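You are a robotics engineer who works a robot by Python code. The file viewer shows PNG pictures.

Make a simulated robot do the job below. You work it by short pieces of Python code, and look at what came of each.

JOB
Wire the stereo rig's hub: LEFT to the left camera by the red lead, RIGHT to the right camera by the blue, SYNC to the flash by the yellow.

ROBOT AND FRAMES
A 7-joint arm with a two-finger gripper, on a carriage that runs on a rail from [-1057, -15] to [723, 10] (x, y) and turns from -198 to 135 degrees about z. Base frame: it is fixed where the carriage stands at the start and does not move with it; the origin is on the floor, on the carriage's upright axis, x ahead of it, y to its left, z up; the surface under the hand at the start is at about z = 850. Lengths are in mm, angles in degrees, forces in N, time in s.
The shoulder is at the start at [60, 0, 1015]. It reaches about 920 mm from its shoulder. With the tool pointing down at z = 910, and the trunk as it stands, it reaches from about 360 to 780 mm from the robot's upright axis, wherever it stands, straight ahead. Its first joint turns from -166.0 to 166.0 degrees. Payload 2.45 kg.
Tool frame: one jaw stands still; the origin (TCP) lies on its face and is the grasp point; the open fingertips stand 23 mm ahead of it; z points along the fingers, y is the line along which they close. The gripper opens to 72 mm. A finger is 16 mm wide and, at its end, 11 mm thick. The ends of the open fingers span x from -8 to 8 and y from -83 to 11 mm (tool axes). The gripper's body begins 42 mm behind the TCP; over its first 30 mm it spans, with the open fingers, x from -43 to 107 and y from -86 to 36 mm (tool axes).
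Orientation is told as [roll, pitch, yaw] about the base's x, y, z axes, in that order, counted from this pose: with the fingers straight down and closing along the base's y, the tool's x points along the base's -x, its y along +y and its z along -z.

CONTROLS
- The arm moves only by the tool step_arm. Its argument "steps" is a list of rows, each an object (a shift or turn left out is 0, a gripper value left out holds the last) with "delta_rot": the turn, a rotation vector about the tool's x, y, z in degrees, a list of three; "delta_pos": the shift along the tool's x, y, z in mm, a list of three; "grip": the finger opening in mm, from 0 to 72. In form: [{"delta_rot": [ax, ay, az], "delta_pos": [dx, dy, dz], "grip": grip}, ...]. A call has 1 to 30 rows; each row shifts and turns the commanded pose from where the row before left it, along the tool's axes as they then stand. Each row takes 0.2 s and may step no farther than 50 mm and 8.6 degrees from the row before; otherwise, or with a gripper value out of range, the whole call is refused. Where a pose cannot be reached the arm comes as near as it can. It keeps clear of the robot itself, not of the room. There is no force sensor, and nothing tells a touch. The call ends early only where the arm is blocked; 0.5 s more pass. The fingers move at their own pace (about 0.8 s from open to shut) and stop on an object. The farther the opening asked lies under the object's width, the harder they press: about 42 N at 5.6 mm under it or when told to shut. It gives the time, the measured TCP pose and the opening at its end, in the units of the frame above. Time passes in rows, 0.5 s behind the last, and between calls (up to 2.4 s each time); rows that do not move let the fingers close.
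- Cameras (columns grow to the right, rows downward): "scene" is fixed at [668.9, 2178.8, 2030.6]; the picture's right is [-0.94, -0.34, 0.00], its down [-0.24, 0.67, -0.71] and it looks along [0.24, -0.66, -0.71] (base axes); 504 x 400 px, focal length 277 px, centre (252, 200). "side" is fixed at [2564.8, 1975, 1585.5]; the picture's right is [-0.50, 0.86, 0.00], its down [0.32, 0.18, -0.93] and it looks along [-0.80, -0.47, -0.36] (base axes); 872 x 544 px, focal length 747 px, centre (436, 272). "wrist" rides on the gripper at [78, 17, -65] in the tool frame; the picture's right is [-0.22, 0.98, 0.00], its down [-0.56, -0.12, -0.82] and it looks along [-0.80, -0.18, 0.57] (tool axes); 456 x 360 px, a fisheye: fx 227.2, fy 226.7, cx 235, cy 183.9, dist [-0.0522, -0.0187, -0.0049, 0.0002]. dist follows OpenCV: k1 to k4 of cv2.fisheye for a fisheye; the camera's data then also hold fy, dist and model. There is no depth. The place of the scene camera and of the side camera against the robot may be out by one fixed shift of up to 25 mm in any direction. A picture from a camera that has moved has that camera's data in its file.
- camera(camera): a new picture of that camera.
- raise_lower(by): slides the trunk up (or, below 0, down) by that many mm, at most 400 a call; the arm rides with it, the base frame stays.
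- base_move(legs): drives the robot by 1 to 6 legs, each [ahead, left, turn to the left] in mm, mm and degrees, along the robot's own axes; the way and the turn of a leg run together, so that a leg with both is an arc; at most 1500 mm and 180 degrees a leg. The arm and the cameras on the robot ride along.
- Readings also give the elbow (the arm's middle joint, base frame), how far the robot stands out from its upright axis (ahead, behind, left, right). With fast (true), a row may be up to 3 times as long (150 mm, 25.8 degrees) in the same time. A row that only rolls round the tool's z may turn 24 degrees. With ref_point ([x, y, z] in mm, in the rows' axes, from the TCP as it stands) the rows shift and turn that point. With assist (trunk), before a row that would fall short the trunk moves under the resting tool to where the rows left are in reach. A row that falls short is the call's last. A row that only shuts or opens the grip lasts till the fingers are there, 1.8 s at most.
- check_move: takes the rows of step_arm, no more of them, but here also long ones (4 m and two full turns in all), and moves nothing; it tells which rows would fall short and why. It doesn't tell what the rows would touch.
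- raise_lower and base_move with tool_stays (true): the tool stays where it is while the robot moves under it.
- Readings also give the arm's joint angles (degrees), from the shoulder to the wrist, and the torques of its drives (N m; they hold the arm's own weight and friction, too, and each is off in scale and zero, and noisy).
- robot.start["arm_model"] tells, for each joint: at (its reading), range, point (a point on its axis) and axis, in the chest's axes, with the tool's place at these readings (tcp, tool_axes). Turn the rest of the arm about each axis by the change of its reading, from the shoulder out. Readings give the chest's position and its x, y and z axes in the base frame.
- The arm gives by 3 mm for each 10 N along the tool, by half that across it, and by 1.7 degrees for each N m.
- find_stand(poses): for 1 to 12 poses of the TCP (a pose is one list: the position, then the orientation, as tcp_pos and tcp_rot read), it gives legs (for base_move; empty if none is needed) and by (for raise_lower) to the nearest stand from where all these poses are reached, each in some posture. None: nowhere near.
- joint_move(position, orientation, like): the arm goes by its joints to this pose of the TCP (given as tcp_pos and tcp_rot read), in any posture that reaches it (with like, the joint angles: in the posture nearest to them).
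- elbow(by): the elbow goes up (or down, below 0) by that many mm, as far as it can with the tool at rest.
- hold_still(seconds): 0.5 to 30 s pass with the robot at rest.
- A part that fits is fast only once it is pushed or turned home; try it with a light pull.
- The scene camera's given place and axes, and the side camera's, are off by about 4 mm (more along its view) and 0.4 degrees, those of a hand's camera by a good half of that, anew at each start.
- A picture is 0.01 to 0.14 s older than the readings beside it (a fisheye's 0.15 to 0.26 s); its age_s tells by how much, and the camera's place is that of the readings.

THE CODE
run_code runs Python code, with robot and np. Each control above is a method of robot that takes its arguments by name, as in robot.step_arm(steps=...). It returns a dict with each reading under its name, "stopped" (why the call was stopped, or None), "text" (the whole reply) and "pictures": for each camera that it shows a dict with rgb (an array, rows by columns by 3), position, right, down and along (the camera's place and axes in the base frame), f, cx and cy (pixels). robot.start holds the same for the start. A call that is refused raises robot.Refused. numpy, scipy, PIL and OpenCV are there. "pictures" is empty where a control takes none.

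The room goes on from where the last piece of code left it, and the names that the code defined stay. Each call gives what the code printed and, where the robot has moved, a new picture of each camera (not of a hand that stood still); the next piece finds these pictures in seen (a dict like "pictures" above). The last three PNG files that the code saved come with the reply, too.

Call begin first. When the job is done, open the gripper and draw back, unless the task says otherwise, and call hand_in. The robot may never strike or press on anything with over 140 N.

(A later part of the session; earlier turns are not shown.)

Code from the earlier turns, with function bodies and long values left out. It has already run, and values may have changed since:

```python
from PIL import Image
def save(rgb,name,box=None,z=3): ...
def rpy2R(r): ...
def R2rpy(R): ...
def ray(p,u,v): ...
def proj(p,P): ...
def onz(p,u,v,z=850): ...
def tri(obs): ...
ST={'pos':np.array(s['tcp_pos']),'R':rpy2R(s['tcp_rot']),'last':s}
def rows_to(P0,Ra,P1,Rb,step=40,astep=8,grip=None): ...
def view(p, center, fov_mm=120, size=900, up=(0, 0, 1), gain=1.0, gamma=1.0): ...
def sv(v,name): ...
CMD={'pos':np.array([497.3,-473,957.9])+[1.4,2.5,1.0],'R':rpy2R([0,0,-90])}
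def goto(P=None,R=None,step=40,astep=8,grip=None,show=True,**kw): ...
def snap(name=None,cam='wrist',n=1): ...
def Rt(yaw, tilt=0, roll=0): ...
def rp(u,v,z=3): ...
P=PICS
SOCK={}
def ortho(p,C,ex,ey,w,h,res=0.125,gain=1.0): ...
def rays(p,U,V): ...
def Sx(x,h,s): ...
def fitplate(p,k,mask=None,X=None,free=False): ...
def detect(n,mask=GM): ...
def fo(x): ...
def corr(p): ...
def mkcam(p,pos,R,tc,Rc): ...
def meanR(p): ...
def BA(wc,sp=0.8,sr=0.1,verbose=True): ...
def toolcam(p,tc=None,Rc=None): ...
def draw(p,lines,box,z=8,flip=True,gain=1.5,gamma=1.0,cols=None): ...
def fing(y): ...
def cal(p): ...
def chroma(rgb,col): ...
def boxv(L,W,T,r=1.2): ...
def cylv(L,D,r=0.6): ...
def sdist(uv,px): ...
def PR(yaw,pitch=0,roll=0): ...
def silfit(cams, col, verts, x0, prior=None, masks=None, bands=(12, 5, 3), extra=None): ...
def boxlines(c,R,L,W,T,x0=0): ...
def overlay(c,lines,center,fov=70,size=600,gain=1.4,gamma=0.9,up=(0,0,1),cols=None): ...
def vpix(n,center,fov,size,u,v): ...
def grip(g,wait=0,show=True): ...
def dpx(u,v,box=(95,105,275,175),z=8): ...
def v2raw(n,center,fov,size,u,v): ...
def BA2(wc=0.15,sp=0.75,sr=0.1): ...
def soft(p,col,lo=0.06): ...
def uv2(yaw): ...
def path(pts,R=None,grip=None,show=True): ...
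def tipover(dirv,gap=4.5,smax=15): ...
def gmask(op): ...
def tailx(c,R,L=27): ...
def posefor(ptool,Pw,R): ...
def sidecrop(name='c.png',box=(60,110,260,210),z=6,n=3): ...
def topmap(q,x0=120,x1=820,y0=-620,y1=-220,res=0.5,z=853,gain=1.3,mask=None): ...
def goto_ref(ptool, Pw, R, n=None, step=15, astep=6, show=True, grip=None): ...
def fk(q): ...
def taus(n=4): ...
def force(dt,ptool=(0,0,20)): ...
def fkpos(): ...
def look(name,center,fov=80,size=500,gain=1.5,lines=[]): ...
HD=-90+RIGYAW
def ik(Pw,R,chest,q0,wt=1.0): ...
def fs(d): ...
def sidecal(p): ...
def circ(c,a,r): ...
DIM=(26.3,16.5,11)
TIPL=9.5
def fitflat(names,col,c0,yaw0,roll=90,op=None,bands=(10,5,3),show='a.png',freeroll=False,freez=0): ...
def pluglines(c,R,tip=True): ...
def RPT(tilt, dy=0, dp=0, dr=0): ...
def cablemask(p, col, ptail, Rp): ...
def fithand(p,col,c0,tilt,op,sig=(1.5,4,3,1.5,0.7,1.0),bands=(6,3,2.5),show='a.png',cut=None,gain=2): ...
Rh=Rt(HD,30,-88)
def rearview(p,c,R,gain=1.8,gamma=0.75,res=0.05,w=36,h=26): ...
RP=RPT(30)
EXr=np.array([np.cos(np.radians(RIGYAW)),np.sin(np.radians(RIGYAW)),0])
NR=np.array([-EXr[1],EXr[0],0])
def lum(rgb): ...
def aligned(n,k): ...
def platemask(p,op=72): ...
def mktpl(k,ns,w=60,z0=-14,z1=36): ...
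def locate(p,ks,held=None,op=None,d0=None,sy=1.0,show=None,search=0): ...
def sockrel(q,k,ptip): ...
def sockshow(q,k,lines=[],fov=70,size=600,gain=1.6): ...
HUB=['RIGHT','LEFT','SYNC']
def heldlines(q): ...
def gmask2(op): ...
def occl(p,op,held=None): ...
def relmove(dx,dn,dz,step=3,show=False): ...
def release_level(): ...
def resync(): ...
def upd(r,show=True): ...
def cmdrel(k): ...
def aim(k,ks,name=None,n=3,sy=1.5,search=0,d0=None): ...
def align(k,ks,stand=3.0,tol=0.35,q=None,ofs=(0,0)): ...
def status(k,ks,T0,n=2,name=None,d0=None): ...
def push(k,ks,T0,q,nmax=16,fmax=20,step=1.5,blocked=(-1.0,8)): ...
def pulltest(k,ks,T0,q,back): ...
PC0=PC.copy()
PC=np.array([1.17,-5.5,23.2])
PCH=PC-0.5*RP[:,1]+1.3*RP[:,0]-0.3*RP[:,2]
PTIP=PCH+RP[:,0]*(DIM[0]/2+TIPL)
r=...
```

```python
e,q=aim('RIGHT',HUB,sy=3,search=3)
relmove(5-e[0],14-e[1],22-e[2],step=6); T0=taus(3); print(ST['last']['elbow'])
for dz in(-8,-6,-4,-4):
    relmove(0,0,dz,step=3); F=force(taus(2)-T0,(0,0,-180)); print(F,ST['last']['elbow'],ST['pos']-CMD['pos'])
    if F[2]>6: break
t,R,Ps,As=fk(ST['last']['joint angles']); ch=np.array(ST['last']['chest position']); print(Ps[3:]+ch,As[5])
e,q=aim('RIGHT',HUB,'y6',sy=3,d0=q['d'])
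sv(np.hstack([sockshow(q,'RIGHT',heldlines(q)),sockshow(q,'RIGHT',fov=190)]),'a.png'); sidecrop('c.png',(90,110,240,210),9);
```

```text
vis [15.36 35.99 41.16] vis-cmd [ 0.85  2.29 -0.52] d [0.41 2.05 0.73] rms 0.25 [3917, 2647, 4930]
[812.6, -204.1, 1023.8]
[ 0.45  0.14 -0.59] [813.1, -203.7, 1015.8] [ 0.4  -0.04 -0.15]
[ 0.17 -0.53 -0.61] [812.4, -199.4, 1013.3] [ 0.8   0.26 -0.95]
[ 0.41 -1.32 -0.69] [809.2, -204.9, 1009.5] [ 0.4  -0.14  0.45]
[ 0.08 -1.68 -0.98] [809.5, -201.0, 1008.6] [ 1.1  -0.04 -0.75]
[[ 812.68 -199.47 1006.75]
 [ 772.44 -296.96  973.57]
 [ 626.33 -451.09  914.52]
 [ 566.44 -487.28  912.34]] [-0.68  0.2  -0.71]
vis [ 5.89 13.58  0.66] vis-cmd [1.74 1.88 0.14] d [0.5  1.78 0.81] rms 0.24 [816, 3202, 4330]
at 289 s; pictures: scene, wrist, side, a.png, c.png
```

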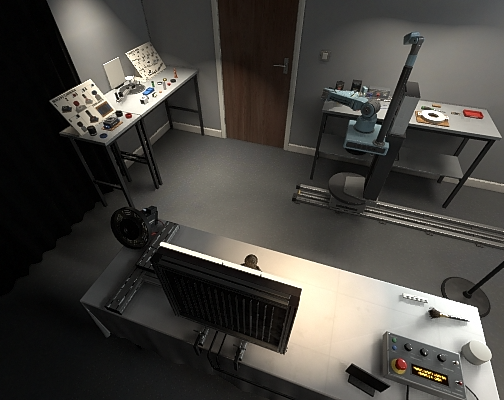

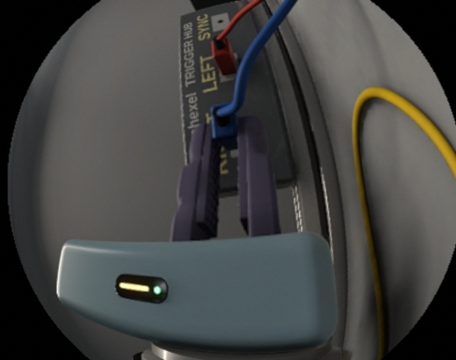

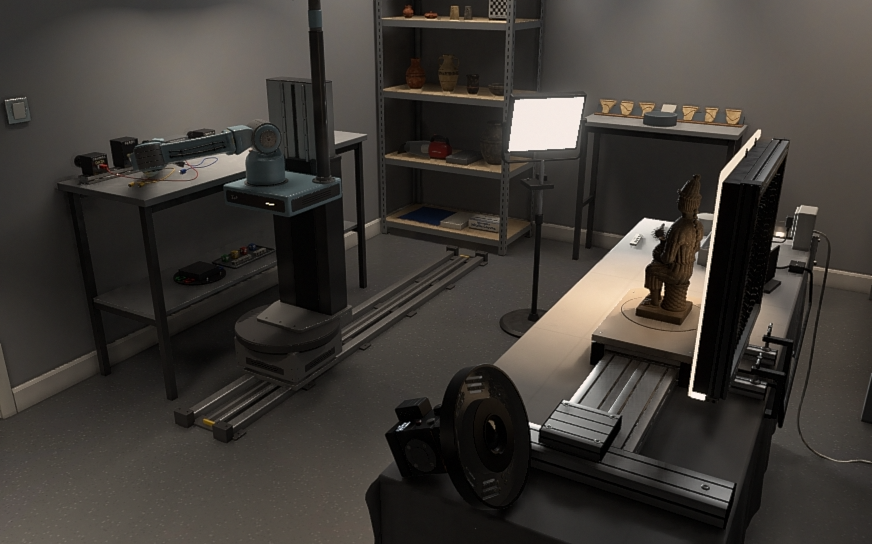

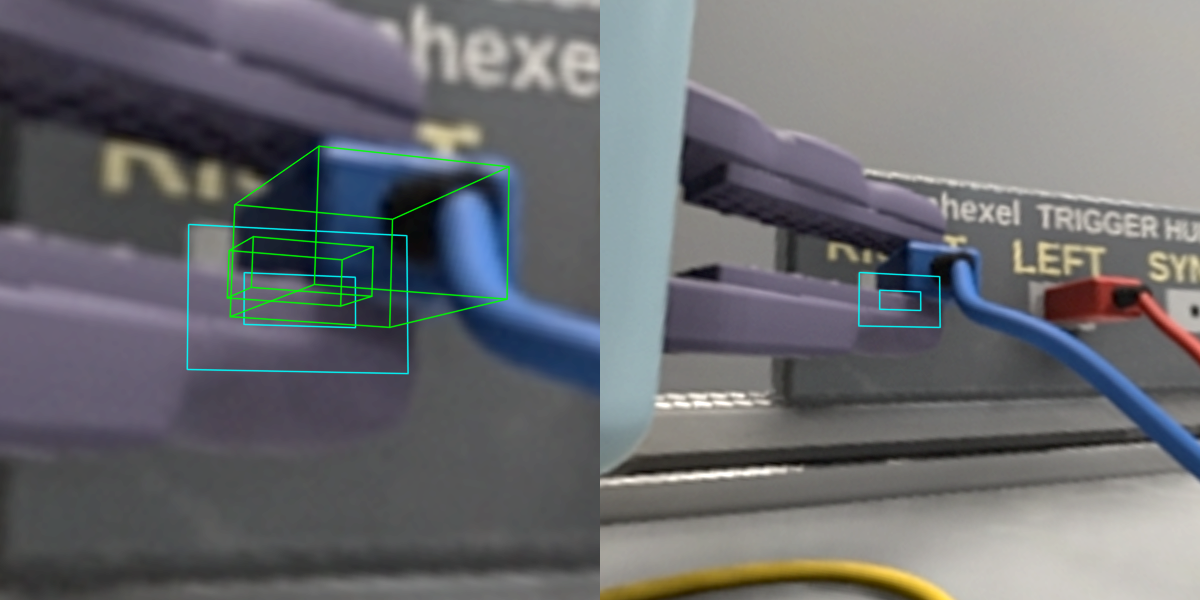

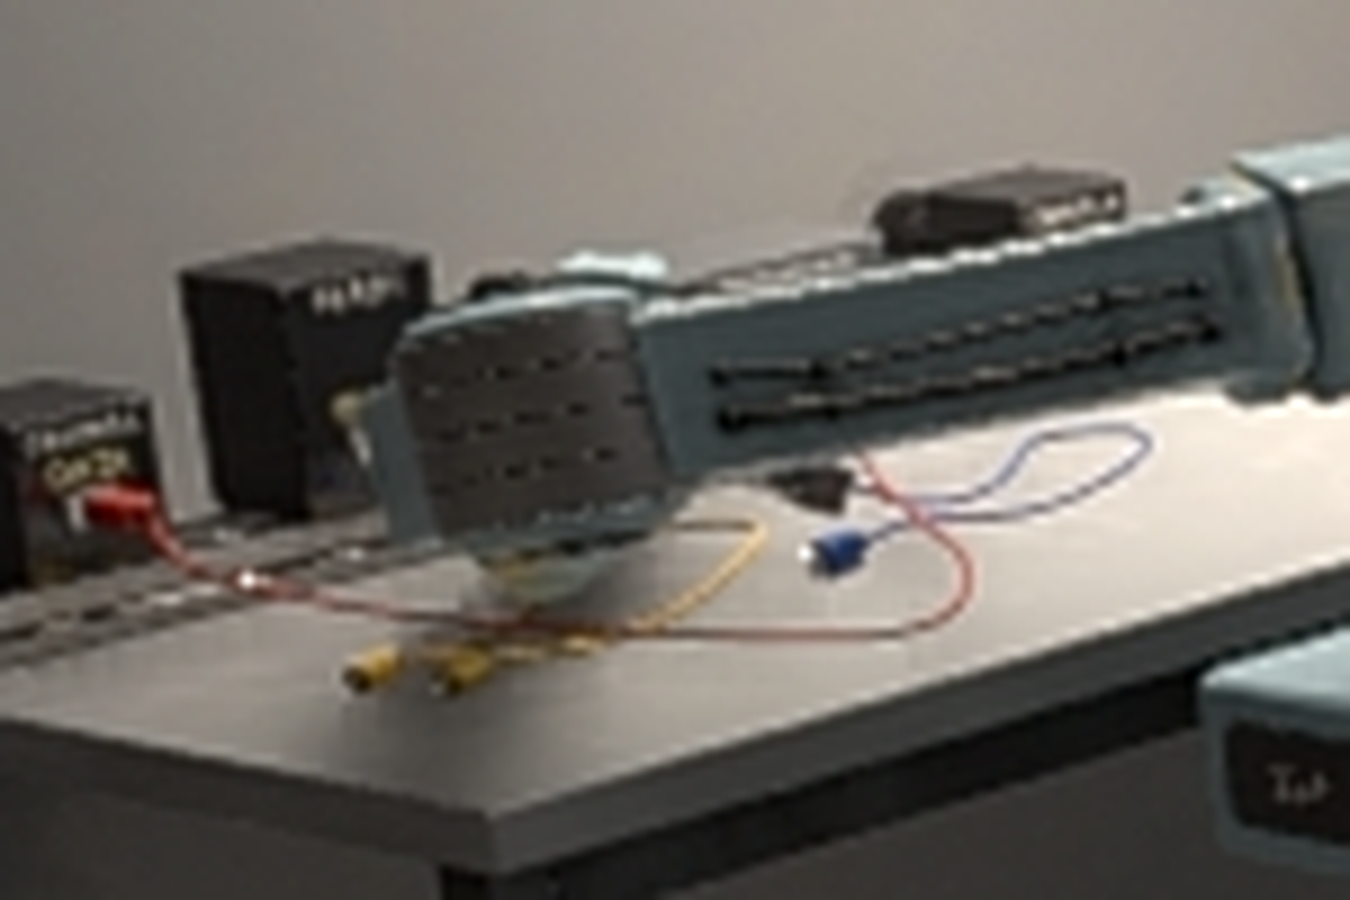

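```python
e,q=align('RIGHT',HUB,stand=4.5,q=q); T0=taus(5)
e,F,q=push('RIGHT',HUB,T0,q,blocked=(-0.5,9))
p=snap('y7',n=3)
sv(np.hstack([sockshow(q,'RIGHT',heldlines(q)),sockshow(q,'RIGHT',fov=120)]),'a.png'); sv(rearview(p,PCH,RP),'b.png')
```

```text
vis [ 5.88 13.57  0.67] vis-cmd [1.73 1.86 0.15] d [0.49 1.76 0.82] rms 0.24 [827, 3202, 4327]
vis [1.15 6.11 0.38] vis-cmd [2.3  3.47 0.46] d [1.69 4.58 0.23] rms 0.24 [845, 3306, 4269]
vis [-0.31  2.76 -0.74] vis-cmd [ 1.88  1.73 -0.32] d [ 0.55  2.52 -0.34] rms 0.24 [986, 3267, 4198]
vis [-0.42  4.03 -0.15] vis-cmd [ 1.49  1.26 -0.4 ] d [0.66 1.26 0.34] rms 0.24 [882, 3232, 4242]
vis [-0.62  4.62 -0.13] vis-cmd [ 0.91  1.38 -0.51] d [1.34 1.55 0.71] rms 0.24 [875, 3199, 4254]
cmd [-0.97  1.62  0.5 ] vis [0.7  3.99 0.86] F [-0.22 -0.17  0.13] rms 0.24
cmd [-0.97  0.12  0.5 ] vis [0.3  2.13 0.8 ] F [-0.22 -0.21 -0.24] rms 0.24
cmd [-0.97 -1.38  0.5 ] vis [0.09 0.25 0.05] F [ 0.39  2.61 -3.83] rms 0.24
cmd [-0.97 -2.88  0.5 ] vis [ 0.28  0.09 -0.07] F [ 1.17  3.78 -2.56] rms 0.25
cmd [-0.97 -4.38  0.5 ] vis [ 0.43 -0.73 -0.13] F [ 0.77  5.52 -2.18] rms 0.25
cmd [-0.97 -5.88  0.5 ] vis [ 0.52 -1.11 -0.04] F [ 0.74  6.84 -2.23] rms 0.25
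cmd [-0.97 -7.38  0.5 ] vis [ 0.77 -2.61 -0.02] F [ 1.13 10.18 -4.33] rms 0.25
cmd [-0.97 -8.88  0.5 ] vis [ 0.71 -3.44 -0.11] F [ 2.42 13.23 -4.79] rms 0.25
cmd [ -0.97 -10.38   0.5 ] vis [ 0.74 -3.89 -0.29] F [ 2.8  13.43 -2.72] rms 0.26
cmd [ -0.97 -11.88   0.5 ] vis [ 0.87 -6.75 -0.24] F [ 2.44 11.89 -4.64] rms 0.27
cmd [ -0.97 -13.38   0.5 ] vis [ 0.75 -7.47 -0.29] F [ 1.26 13.01 -2.98] rms 0.27
cmd [ -0.97 -14.88   0.5 ] vis [ 0.83 -7.35 -0.21] F [ 0.8  16.41 -5.04] rms 0.27
cmd [ -0.97 -16.38   0.5 ] vis [ 0.84 -7.33 -0.18] F [ 1.96 22.99 -3.39] rms 0.27
at 307 s; pictures: scene, wrist, side, a.png, b.png
```

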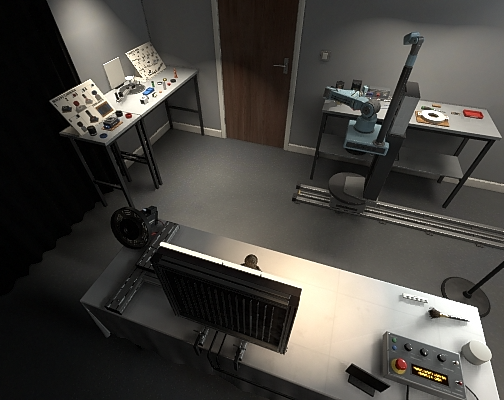

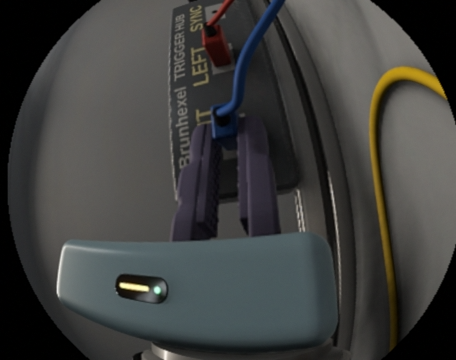

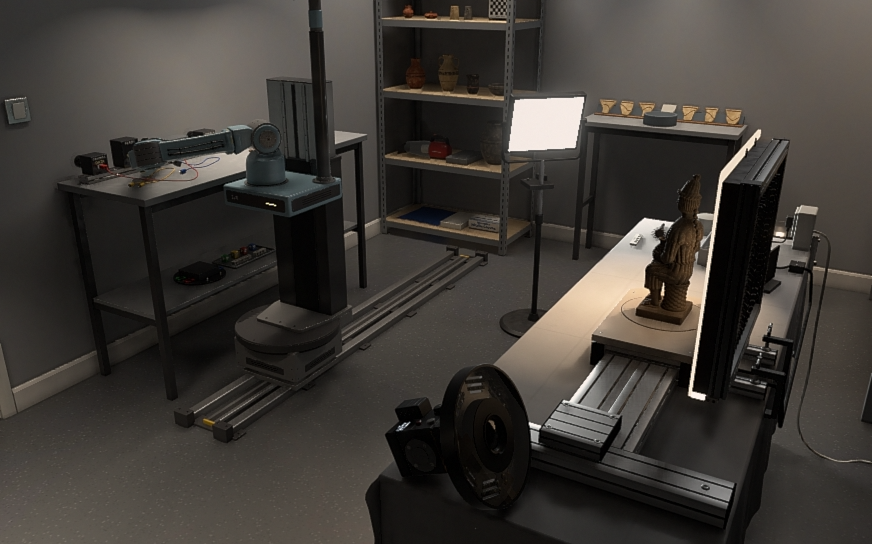

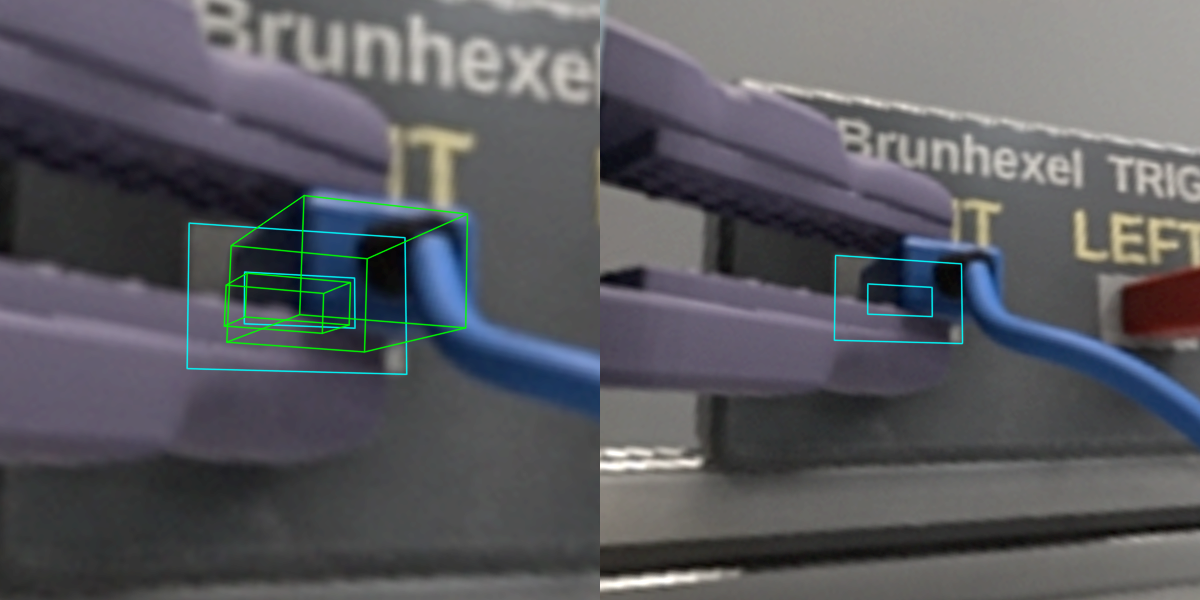

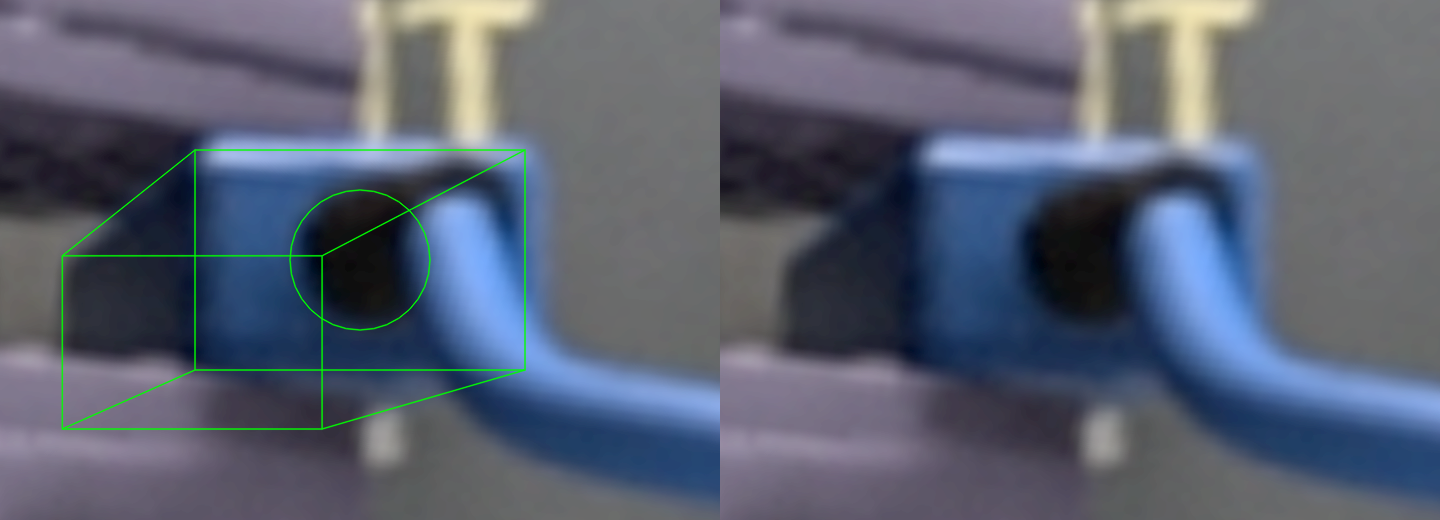

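```python
relmove(0,0,-0.5)
q=pulltest('RIGHT',HUB,T0,q,7.0)
release_level(); p=snap('y8',n=3); q=locate(p,HUB,None,sy=3,d0=q['d'])
seat=pluglines(SOCK['RIGHT']+NR*DIM[0]/2,PR(HD),False)
sv(np.hstack([sockshow(q,'RIGHT',seat,fov=80),sockshow(q,'RIGHT',fov=80)]),'a.png')
relmove(10,15,70,step=12,show=True); sidecrop('c.png',(90,110,240,210),9);
```

```text
cmd [-0.97 -9.38 -0.  ] vis [ 0.89 -7.26 -0.37] F [-1.18  0.32  1.95] rms 0.27
cmd [-0.97 -8.38 -0.  ] vis [ 0.99 -7.32 -0.29] F [-0.11 -2.27  0.53] rms 0.27
cmd [-0.97 -7.38 -0.  ] vis [ 0.8  -7.52 -0.31] F [ 0.15 -5.12  2.73] rms 0.27
cmd [ -0.97 -13.38  -0.  ] vis [ 0.9  -7.41 -0.27] F [ 2.5   9.38 -0.3 ] rms 0.27
cmd [-0.97 -9.58 -0.  ] vis [ 0.87 -7.37 -0.26] F [ 2.23  2.46 -0.43] rms 0.27
t 319.4 pos [503.1, -539.0, 976.7] rot [-88.4, -1.1, -59.0] open 21.7 stop None  q [21.4, 84.8, -75.2, 108.0, -40.8, 28.1, 30.1]
  err [-0.49 -0.01  1.07] [-0.15  0.06  0.29]
at 319 s; pictures: scene, wrist, side, a.png, c.png
```

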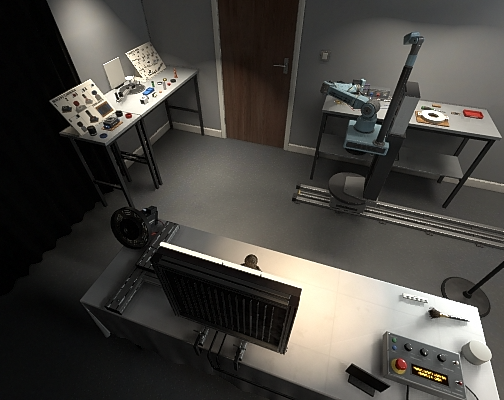

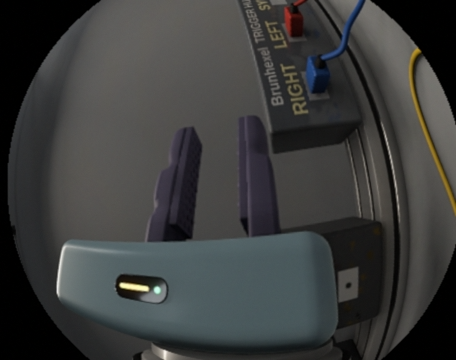

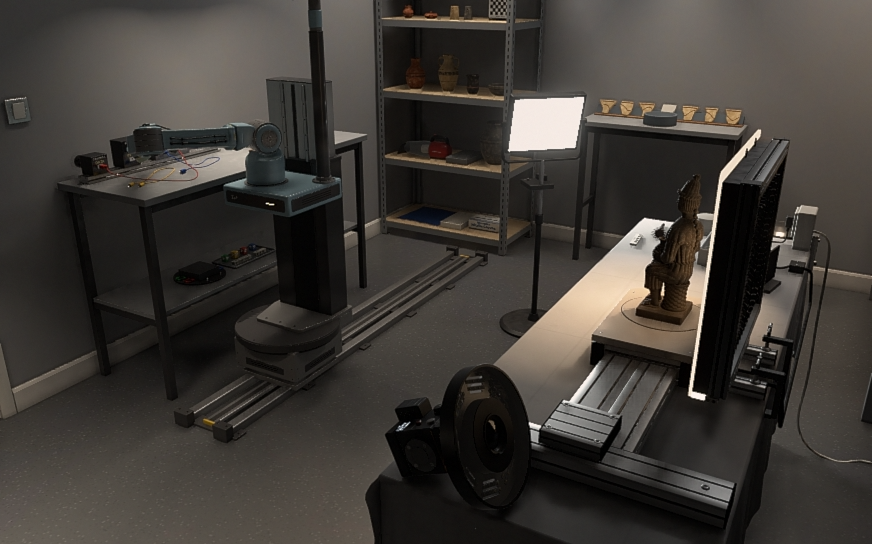

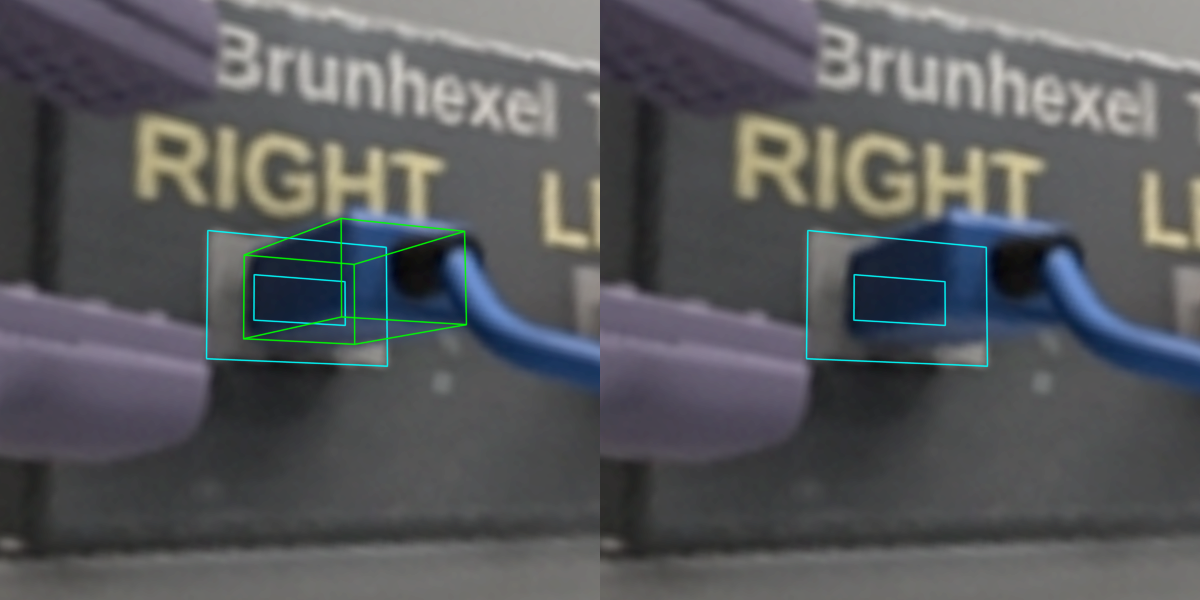

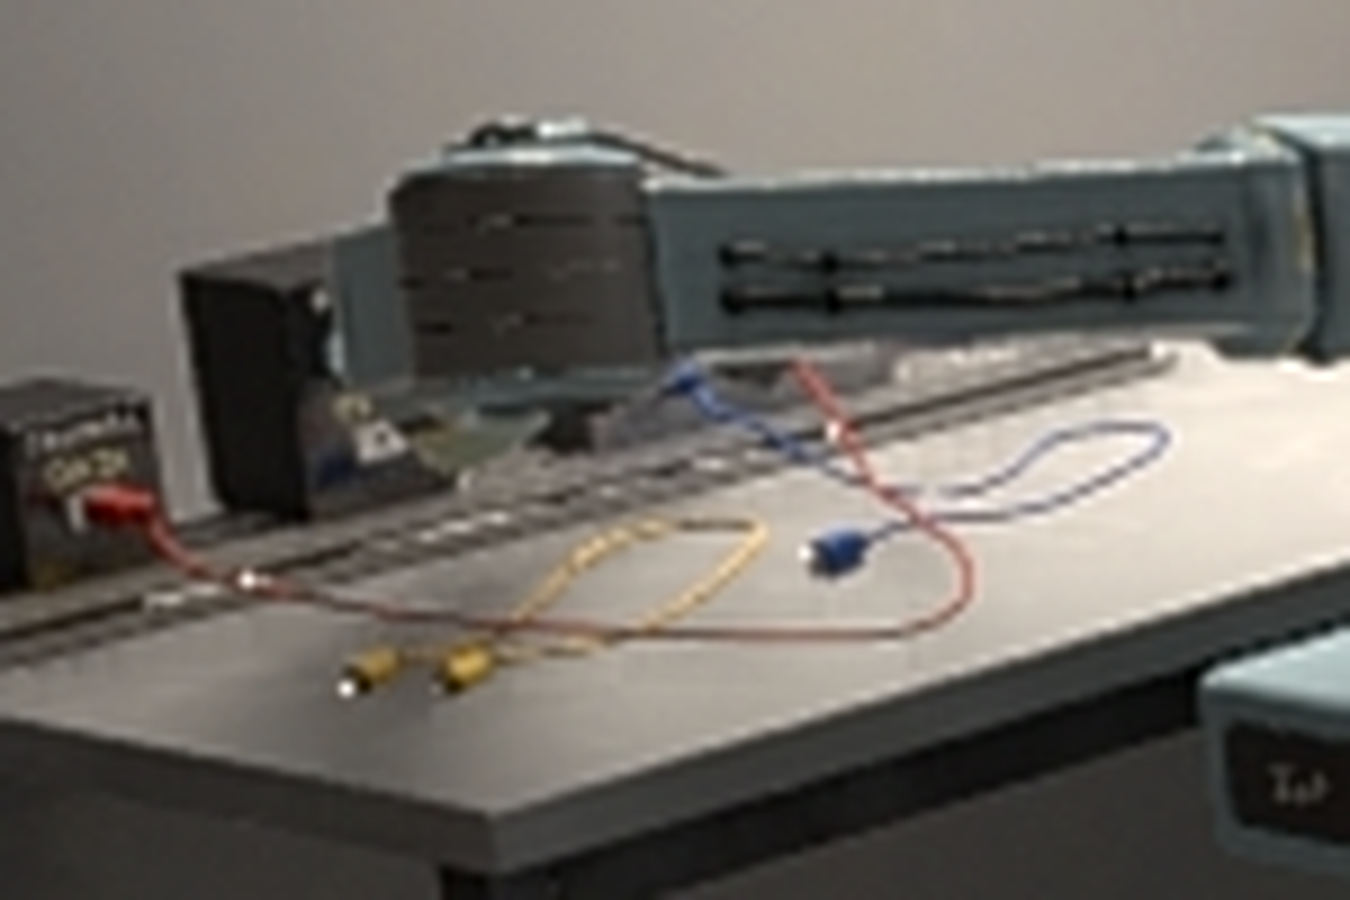

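```python
relmove(0,30,30,step=15)
goto_ref([0,0,0],[510,-430,1030],Rt(-75,0),step=20,astep=6,grip=40)
goto([500,-410,985],Rt(10,0),show=False)
goto([500,-404,910],Rt(17,0))
snap('z0',n=3)
c,yaw,ro=fitflat(['z0'],'blue',[490,-421],17,90,bands=(12,8,4,3),show='a.png')
sidecrop('c.png',(90,110,240,210),9);
```

```text
t 323.8 pos [508.7, -430.7, 1029.7] rot [0.0, -0.2, -75.1] open 39.9 stop None  q [61.8, 21.7, -27.3, 112.9, -1.8, 56.3, -36.4]
  err [-1.3 -0.7 -0.3] [-0.19 -0.05 -0.1 ]
t 327.2 pos [500.8, -402.7, 909.7] rot [0.3, 0.0, 17.1] open 39.9 stop None  q [82.1, 29.0, -2.6, 123.9, -5.6, 31.8, -112.3]
  err [ 0.8  1.3 -0.3] [0.29 0.09 0.1 ]
fit [ 489.8  -419.34   16.72   90.      0.  ] rms 0.145 sd [ 0.15  0.07  0.44 20.    1.  ]
at 327 s; pictures: scene, wrist, side, a.png, c.png
```

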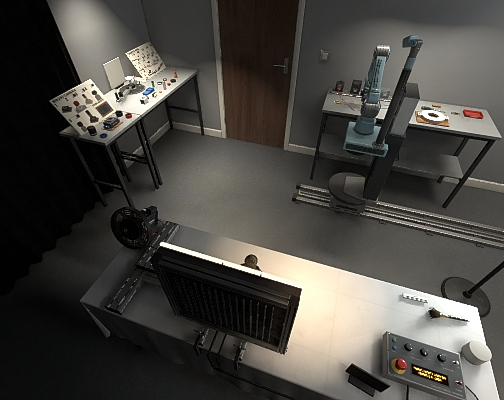

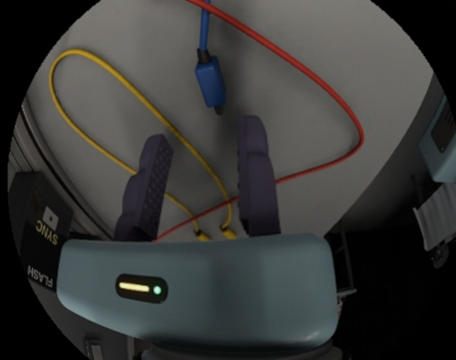

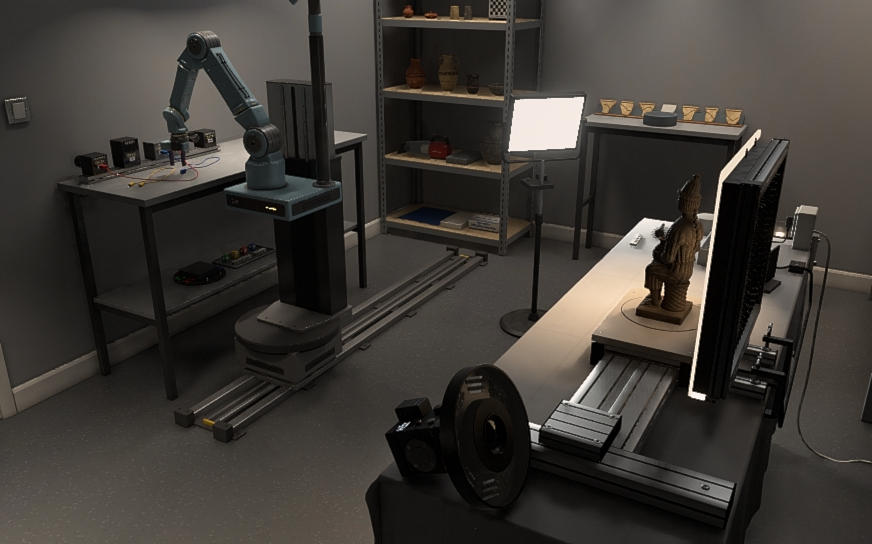

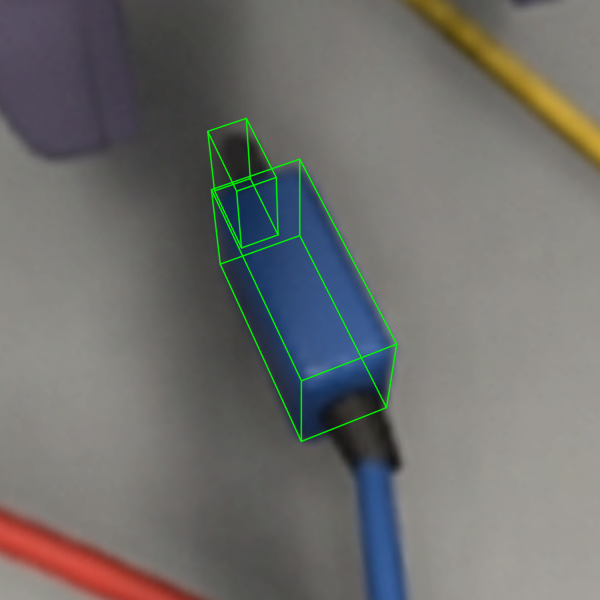

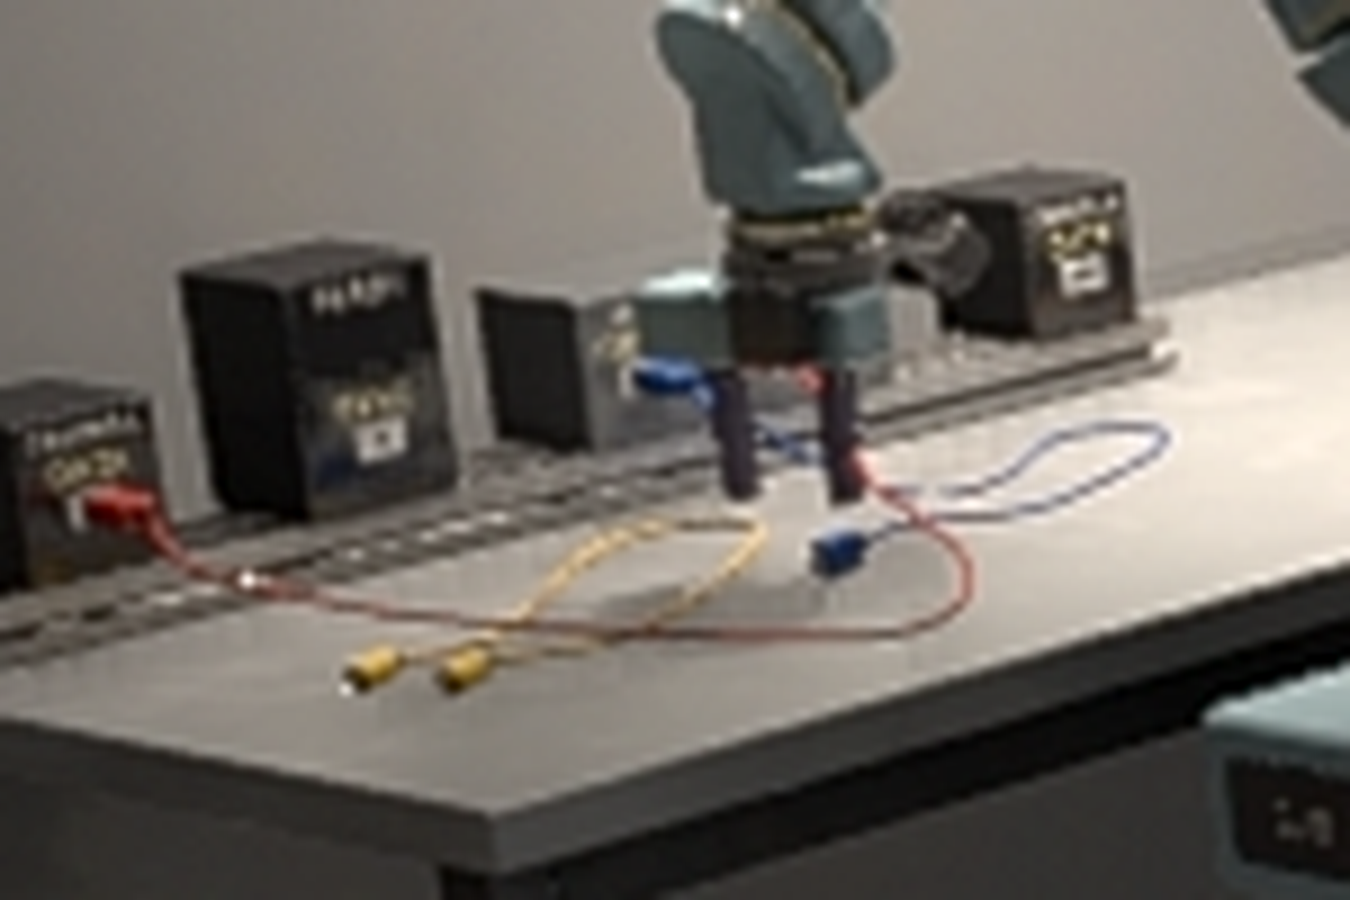

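```python
PC=PC0.copy(); Rg=Rt(yaw,30)
grip(26,show=False)
goto_ref(PC+[0,-3.5,0],c+[0,0,42],Rg,step=10,astep=5)
goto_ref(PC+[0,-3.5,0],c+[0,0,20],Rg,step=6,show=False); T0=taus(2)
goto_ref(PC+[0,-3.5,0],c+[0,0,4],Rg,step=4); print(force(taus(2)-T0))
snap('z1',n=3); q=cal('z1'); c0=q['tR'].T@(c-q['tp']); print(c0)
ct,Rp,x=fithand(P['z1'],'blue',c0,30,26,sig=(0.3,4,3,1.5,0.3,1.0))
```

```text
t 329.6 pos [476.9, -414.3, 917.8] rot [0.3, -29.9, 16.6] open 25.7 stop None  q [114.0, 35.9, 19.8, 116.5, 9.3, 51.8, -145.7]
  err [ 0.82 -0.24 -0.17] [0.22 0.17 0.03]
t 332.3 pos [477.2, -414.0, 879.6] rot [0.2, -30.0, 16.6] open 25.7 stop None  q [113.9, 39.5, 19.9, 116.9, 10.5, 47.1, -145.6]
  err [ 1.12  0.06 -0.37] [ 0.17  0.05 -0.02]
[-0.04 -0.16  0.29]
[ 2.42 -9.23 23.73]
hand fit d [ 0.   -0.64  1.2   0.02  0.02  0.95] rms 0.23 c [ 1.81 -9.87 22.69]
at 333 s; pictures: scene, wrist, side, a.png
```

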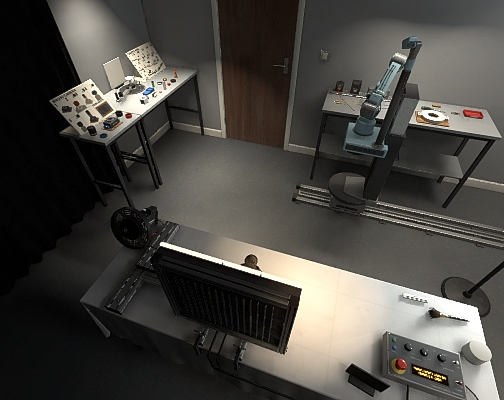

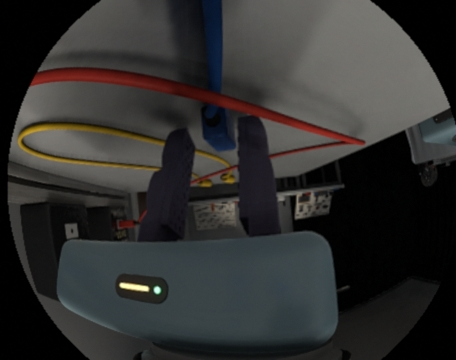

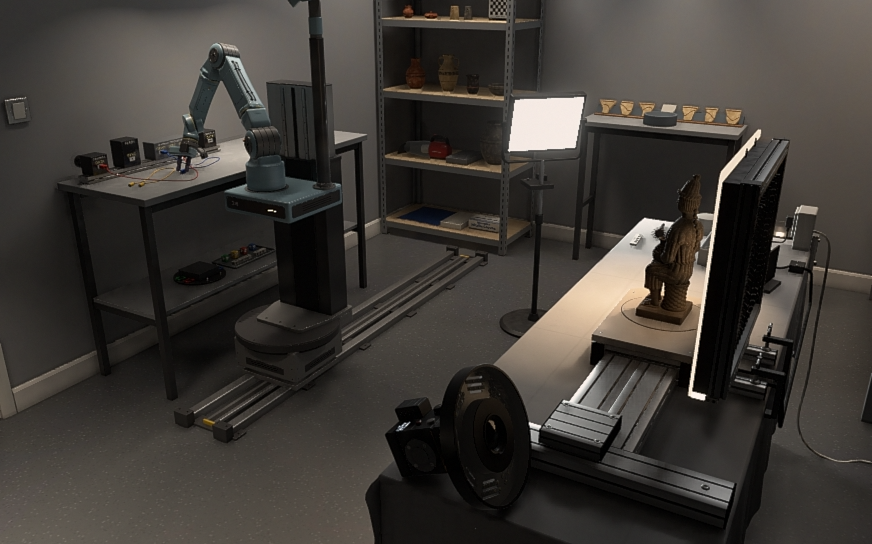

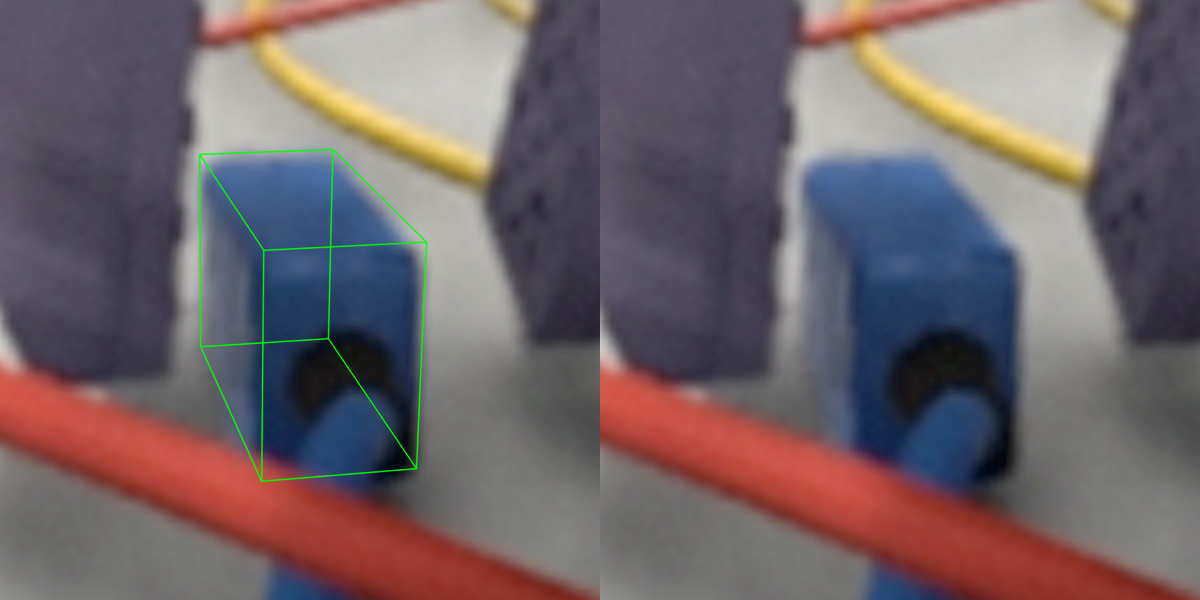

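```python
d=CMD['R']@(np.array([2.1,-9.3,23.2])-(PC+[0,-0.8,0])); print(d)
goto(CMD['pos']+d,step=3)
snap('z2',n=3)
grip(0,3); snap('z3',n=3)
goto(CMD['pos']+[0,0,10],step=4,show=False)
goto_ref(PC,[530,-400,890],Rt(10,15),step=8,astep=4,show=False)
goto_ref(PC,[520,-400,940],Rt(-40,3),step=8,astep=6,show=False)
goto_ref(PC,[440,-420,985],Rt(-80,3),step=10,astep=6)
snap('z4',n=4)
sv(np.vstack([rearview(P['z2'],PC,RP,gain=2.2),rearview(P['z4'],PC,RP,gain=2.2)]),'a.png'); sidecrop('c.png',(100,100,250,200),9);
```

```text
[-0.9  -3.4  -3.72]
t 333.6 pos [475.8, -418.2, 875.3] rot [0.3, -30.0, 16.5] open 25.7 stop None  q [113.8, 40.4, 19.8, 116.2, 10.4, 47.0, -145.6]
  err [ 0.61 -0.73 -0.96] [ 0.25  0.07 -0.07]
t 335.0 pos [475.9, -418.0, 875.3] rot [0.3, -30.0, 16.5] open 11.0 stop None  q [113.8, 40.4, 19.8, 116.3, 10.4, 47.0, -145.6]
t 342.5 pos [446.2, -416.6, 1003.5] rot [0.3, -3.1, -80.1] open 11.0 stop None  q [68.6, 19.7, -29.1, 118.3, 2.8, 49.5, -40.8]
  err [ 1.21  0.04 -2.3 ] [-0.05 -0.31 -0.08]
at 343 s; pictures: scene, wrist, side, a.png, c.png
```

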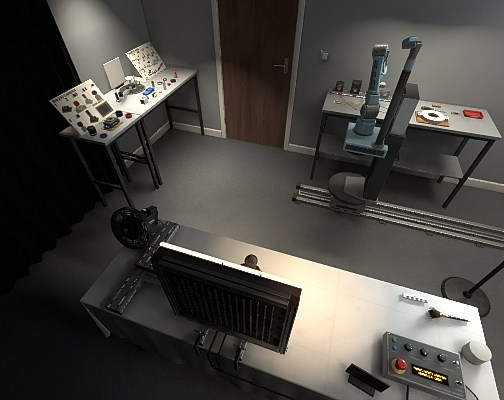

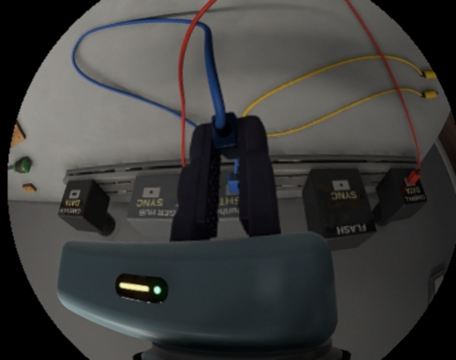

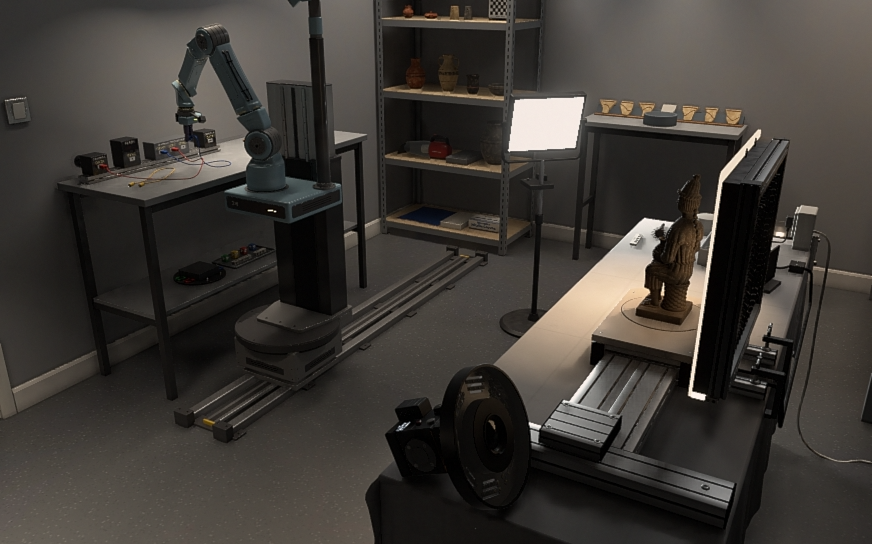

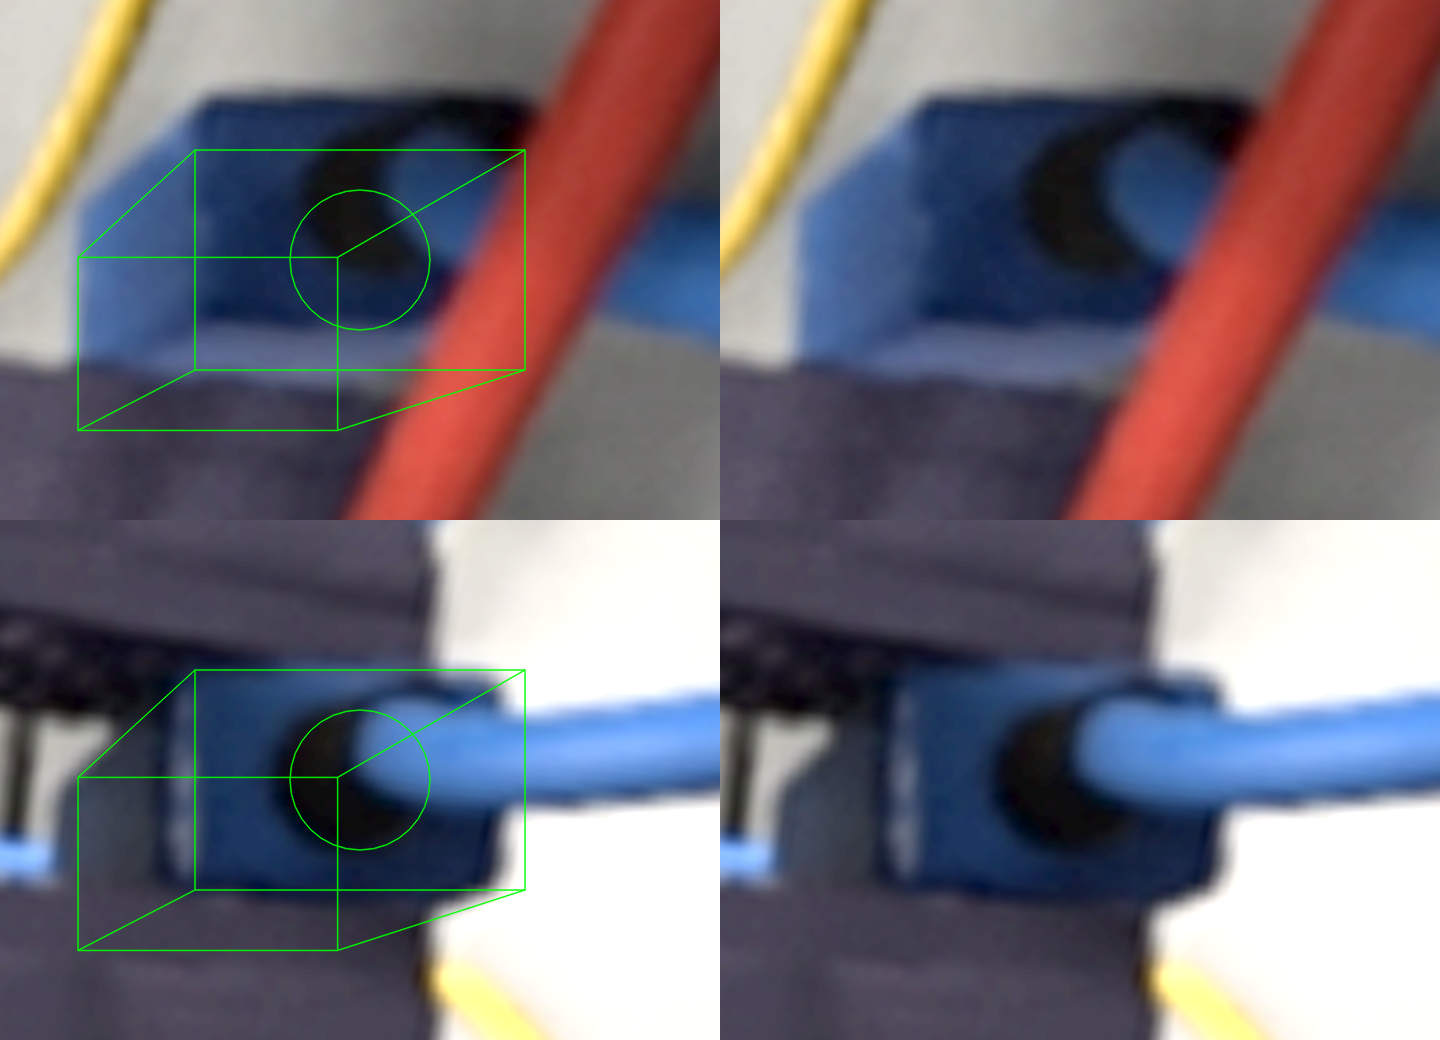

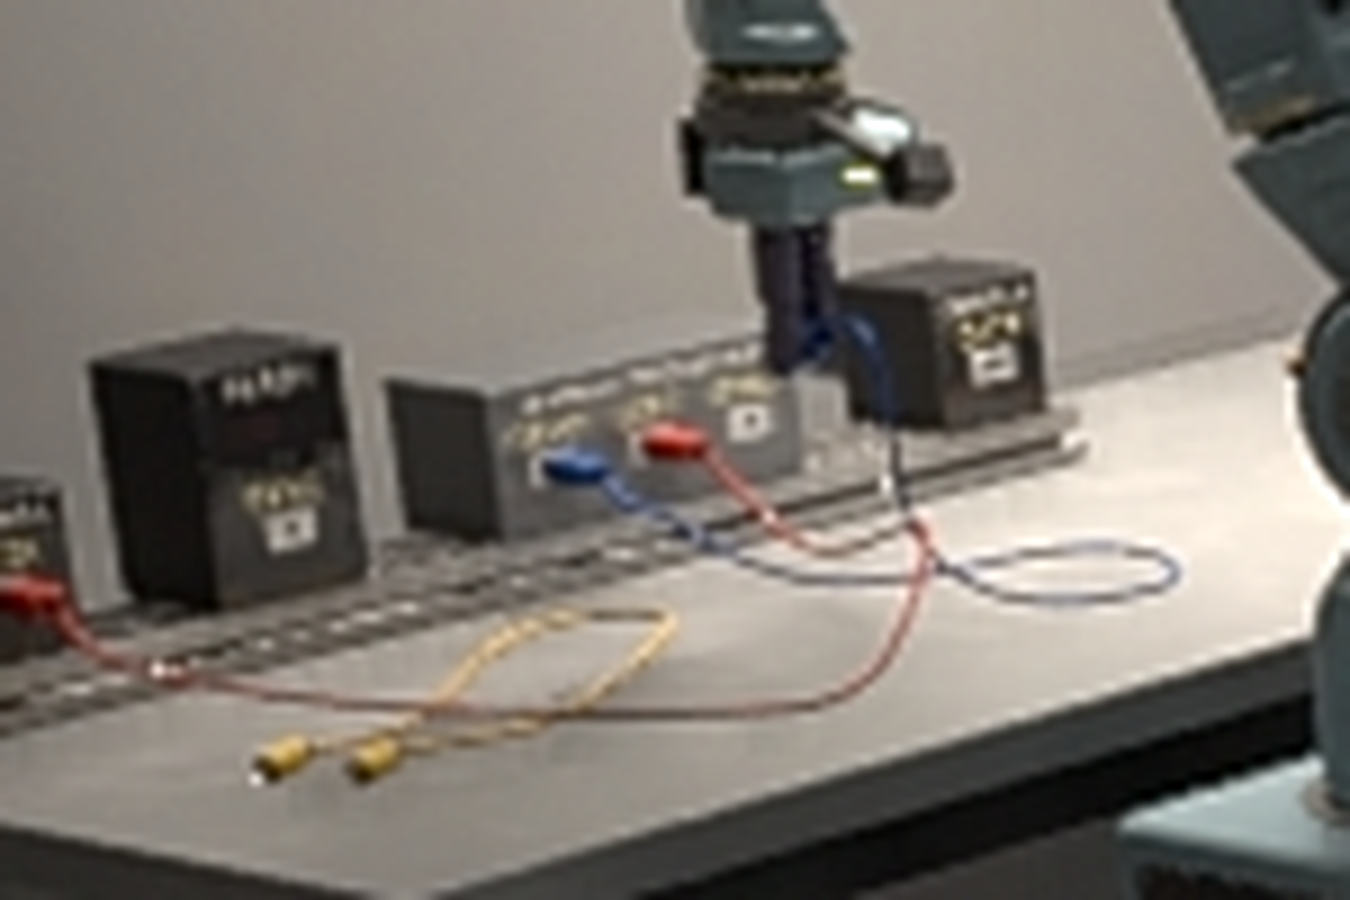

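```python
goto_ref(PC,[340,-440,985],Rt(HD,3),step=10,astep=6)
a=snap(cam='side',n=2)
goto_ref(PC,[260,-480,975],Rt(HD,3),step=8,astep=6)
b=snap(cam='side',n=2)
def cr(p,box,z=7): return np.array(Image.fromarray(np.clip(255*(p['rgb']/255.*1.3)**0.85,0,255).astype(np.uint8)).crop(box).resize(((box[2]-box[0])*z,(box[3]-box[1])*z),Image.LANCZOS))
sv(np.vstack([cr(a,(100,115,260,190),8),cr(b,(100,115,260,190),8)]),'c.png')
```

```text
t 345.2 pos [346.1, -436.9, 1004.7] rot [0.0, -2.9, -89.4] open 11.0 stop None  q [80.4, 24.6, -31.6, 111.3, 4.9, 53.8, -47.7]
  err [ 0.63  0.59 -1.1 ] [ 0.1   0.   -0.12]
t 348.0 pos [265.9, -479.2, 994.5] rot [0.0, -2.9, -89.4] open 11.0 stop None  q [91.8, 33.0, -29.4, 98.8, 6.0, 59.8, -57.6]
  err [ 0.43 -1.71 -1.3 ] [ 0.1   0.   -0.12]
at 348 s; pictures: scene, wrist, side, c.png
```

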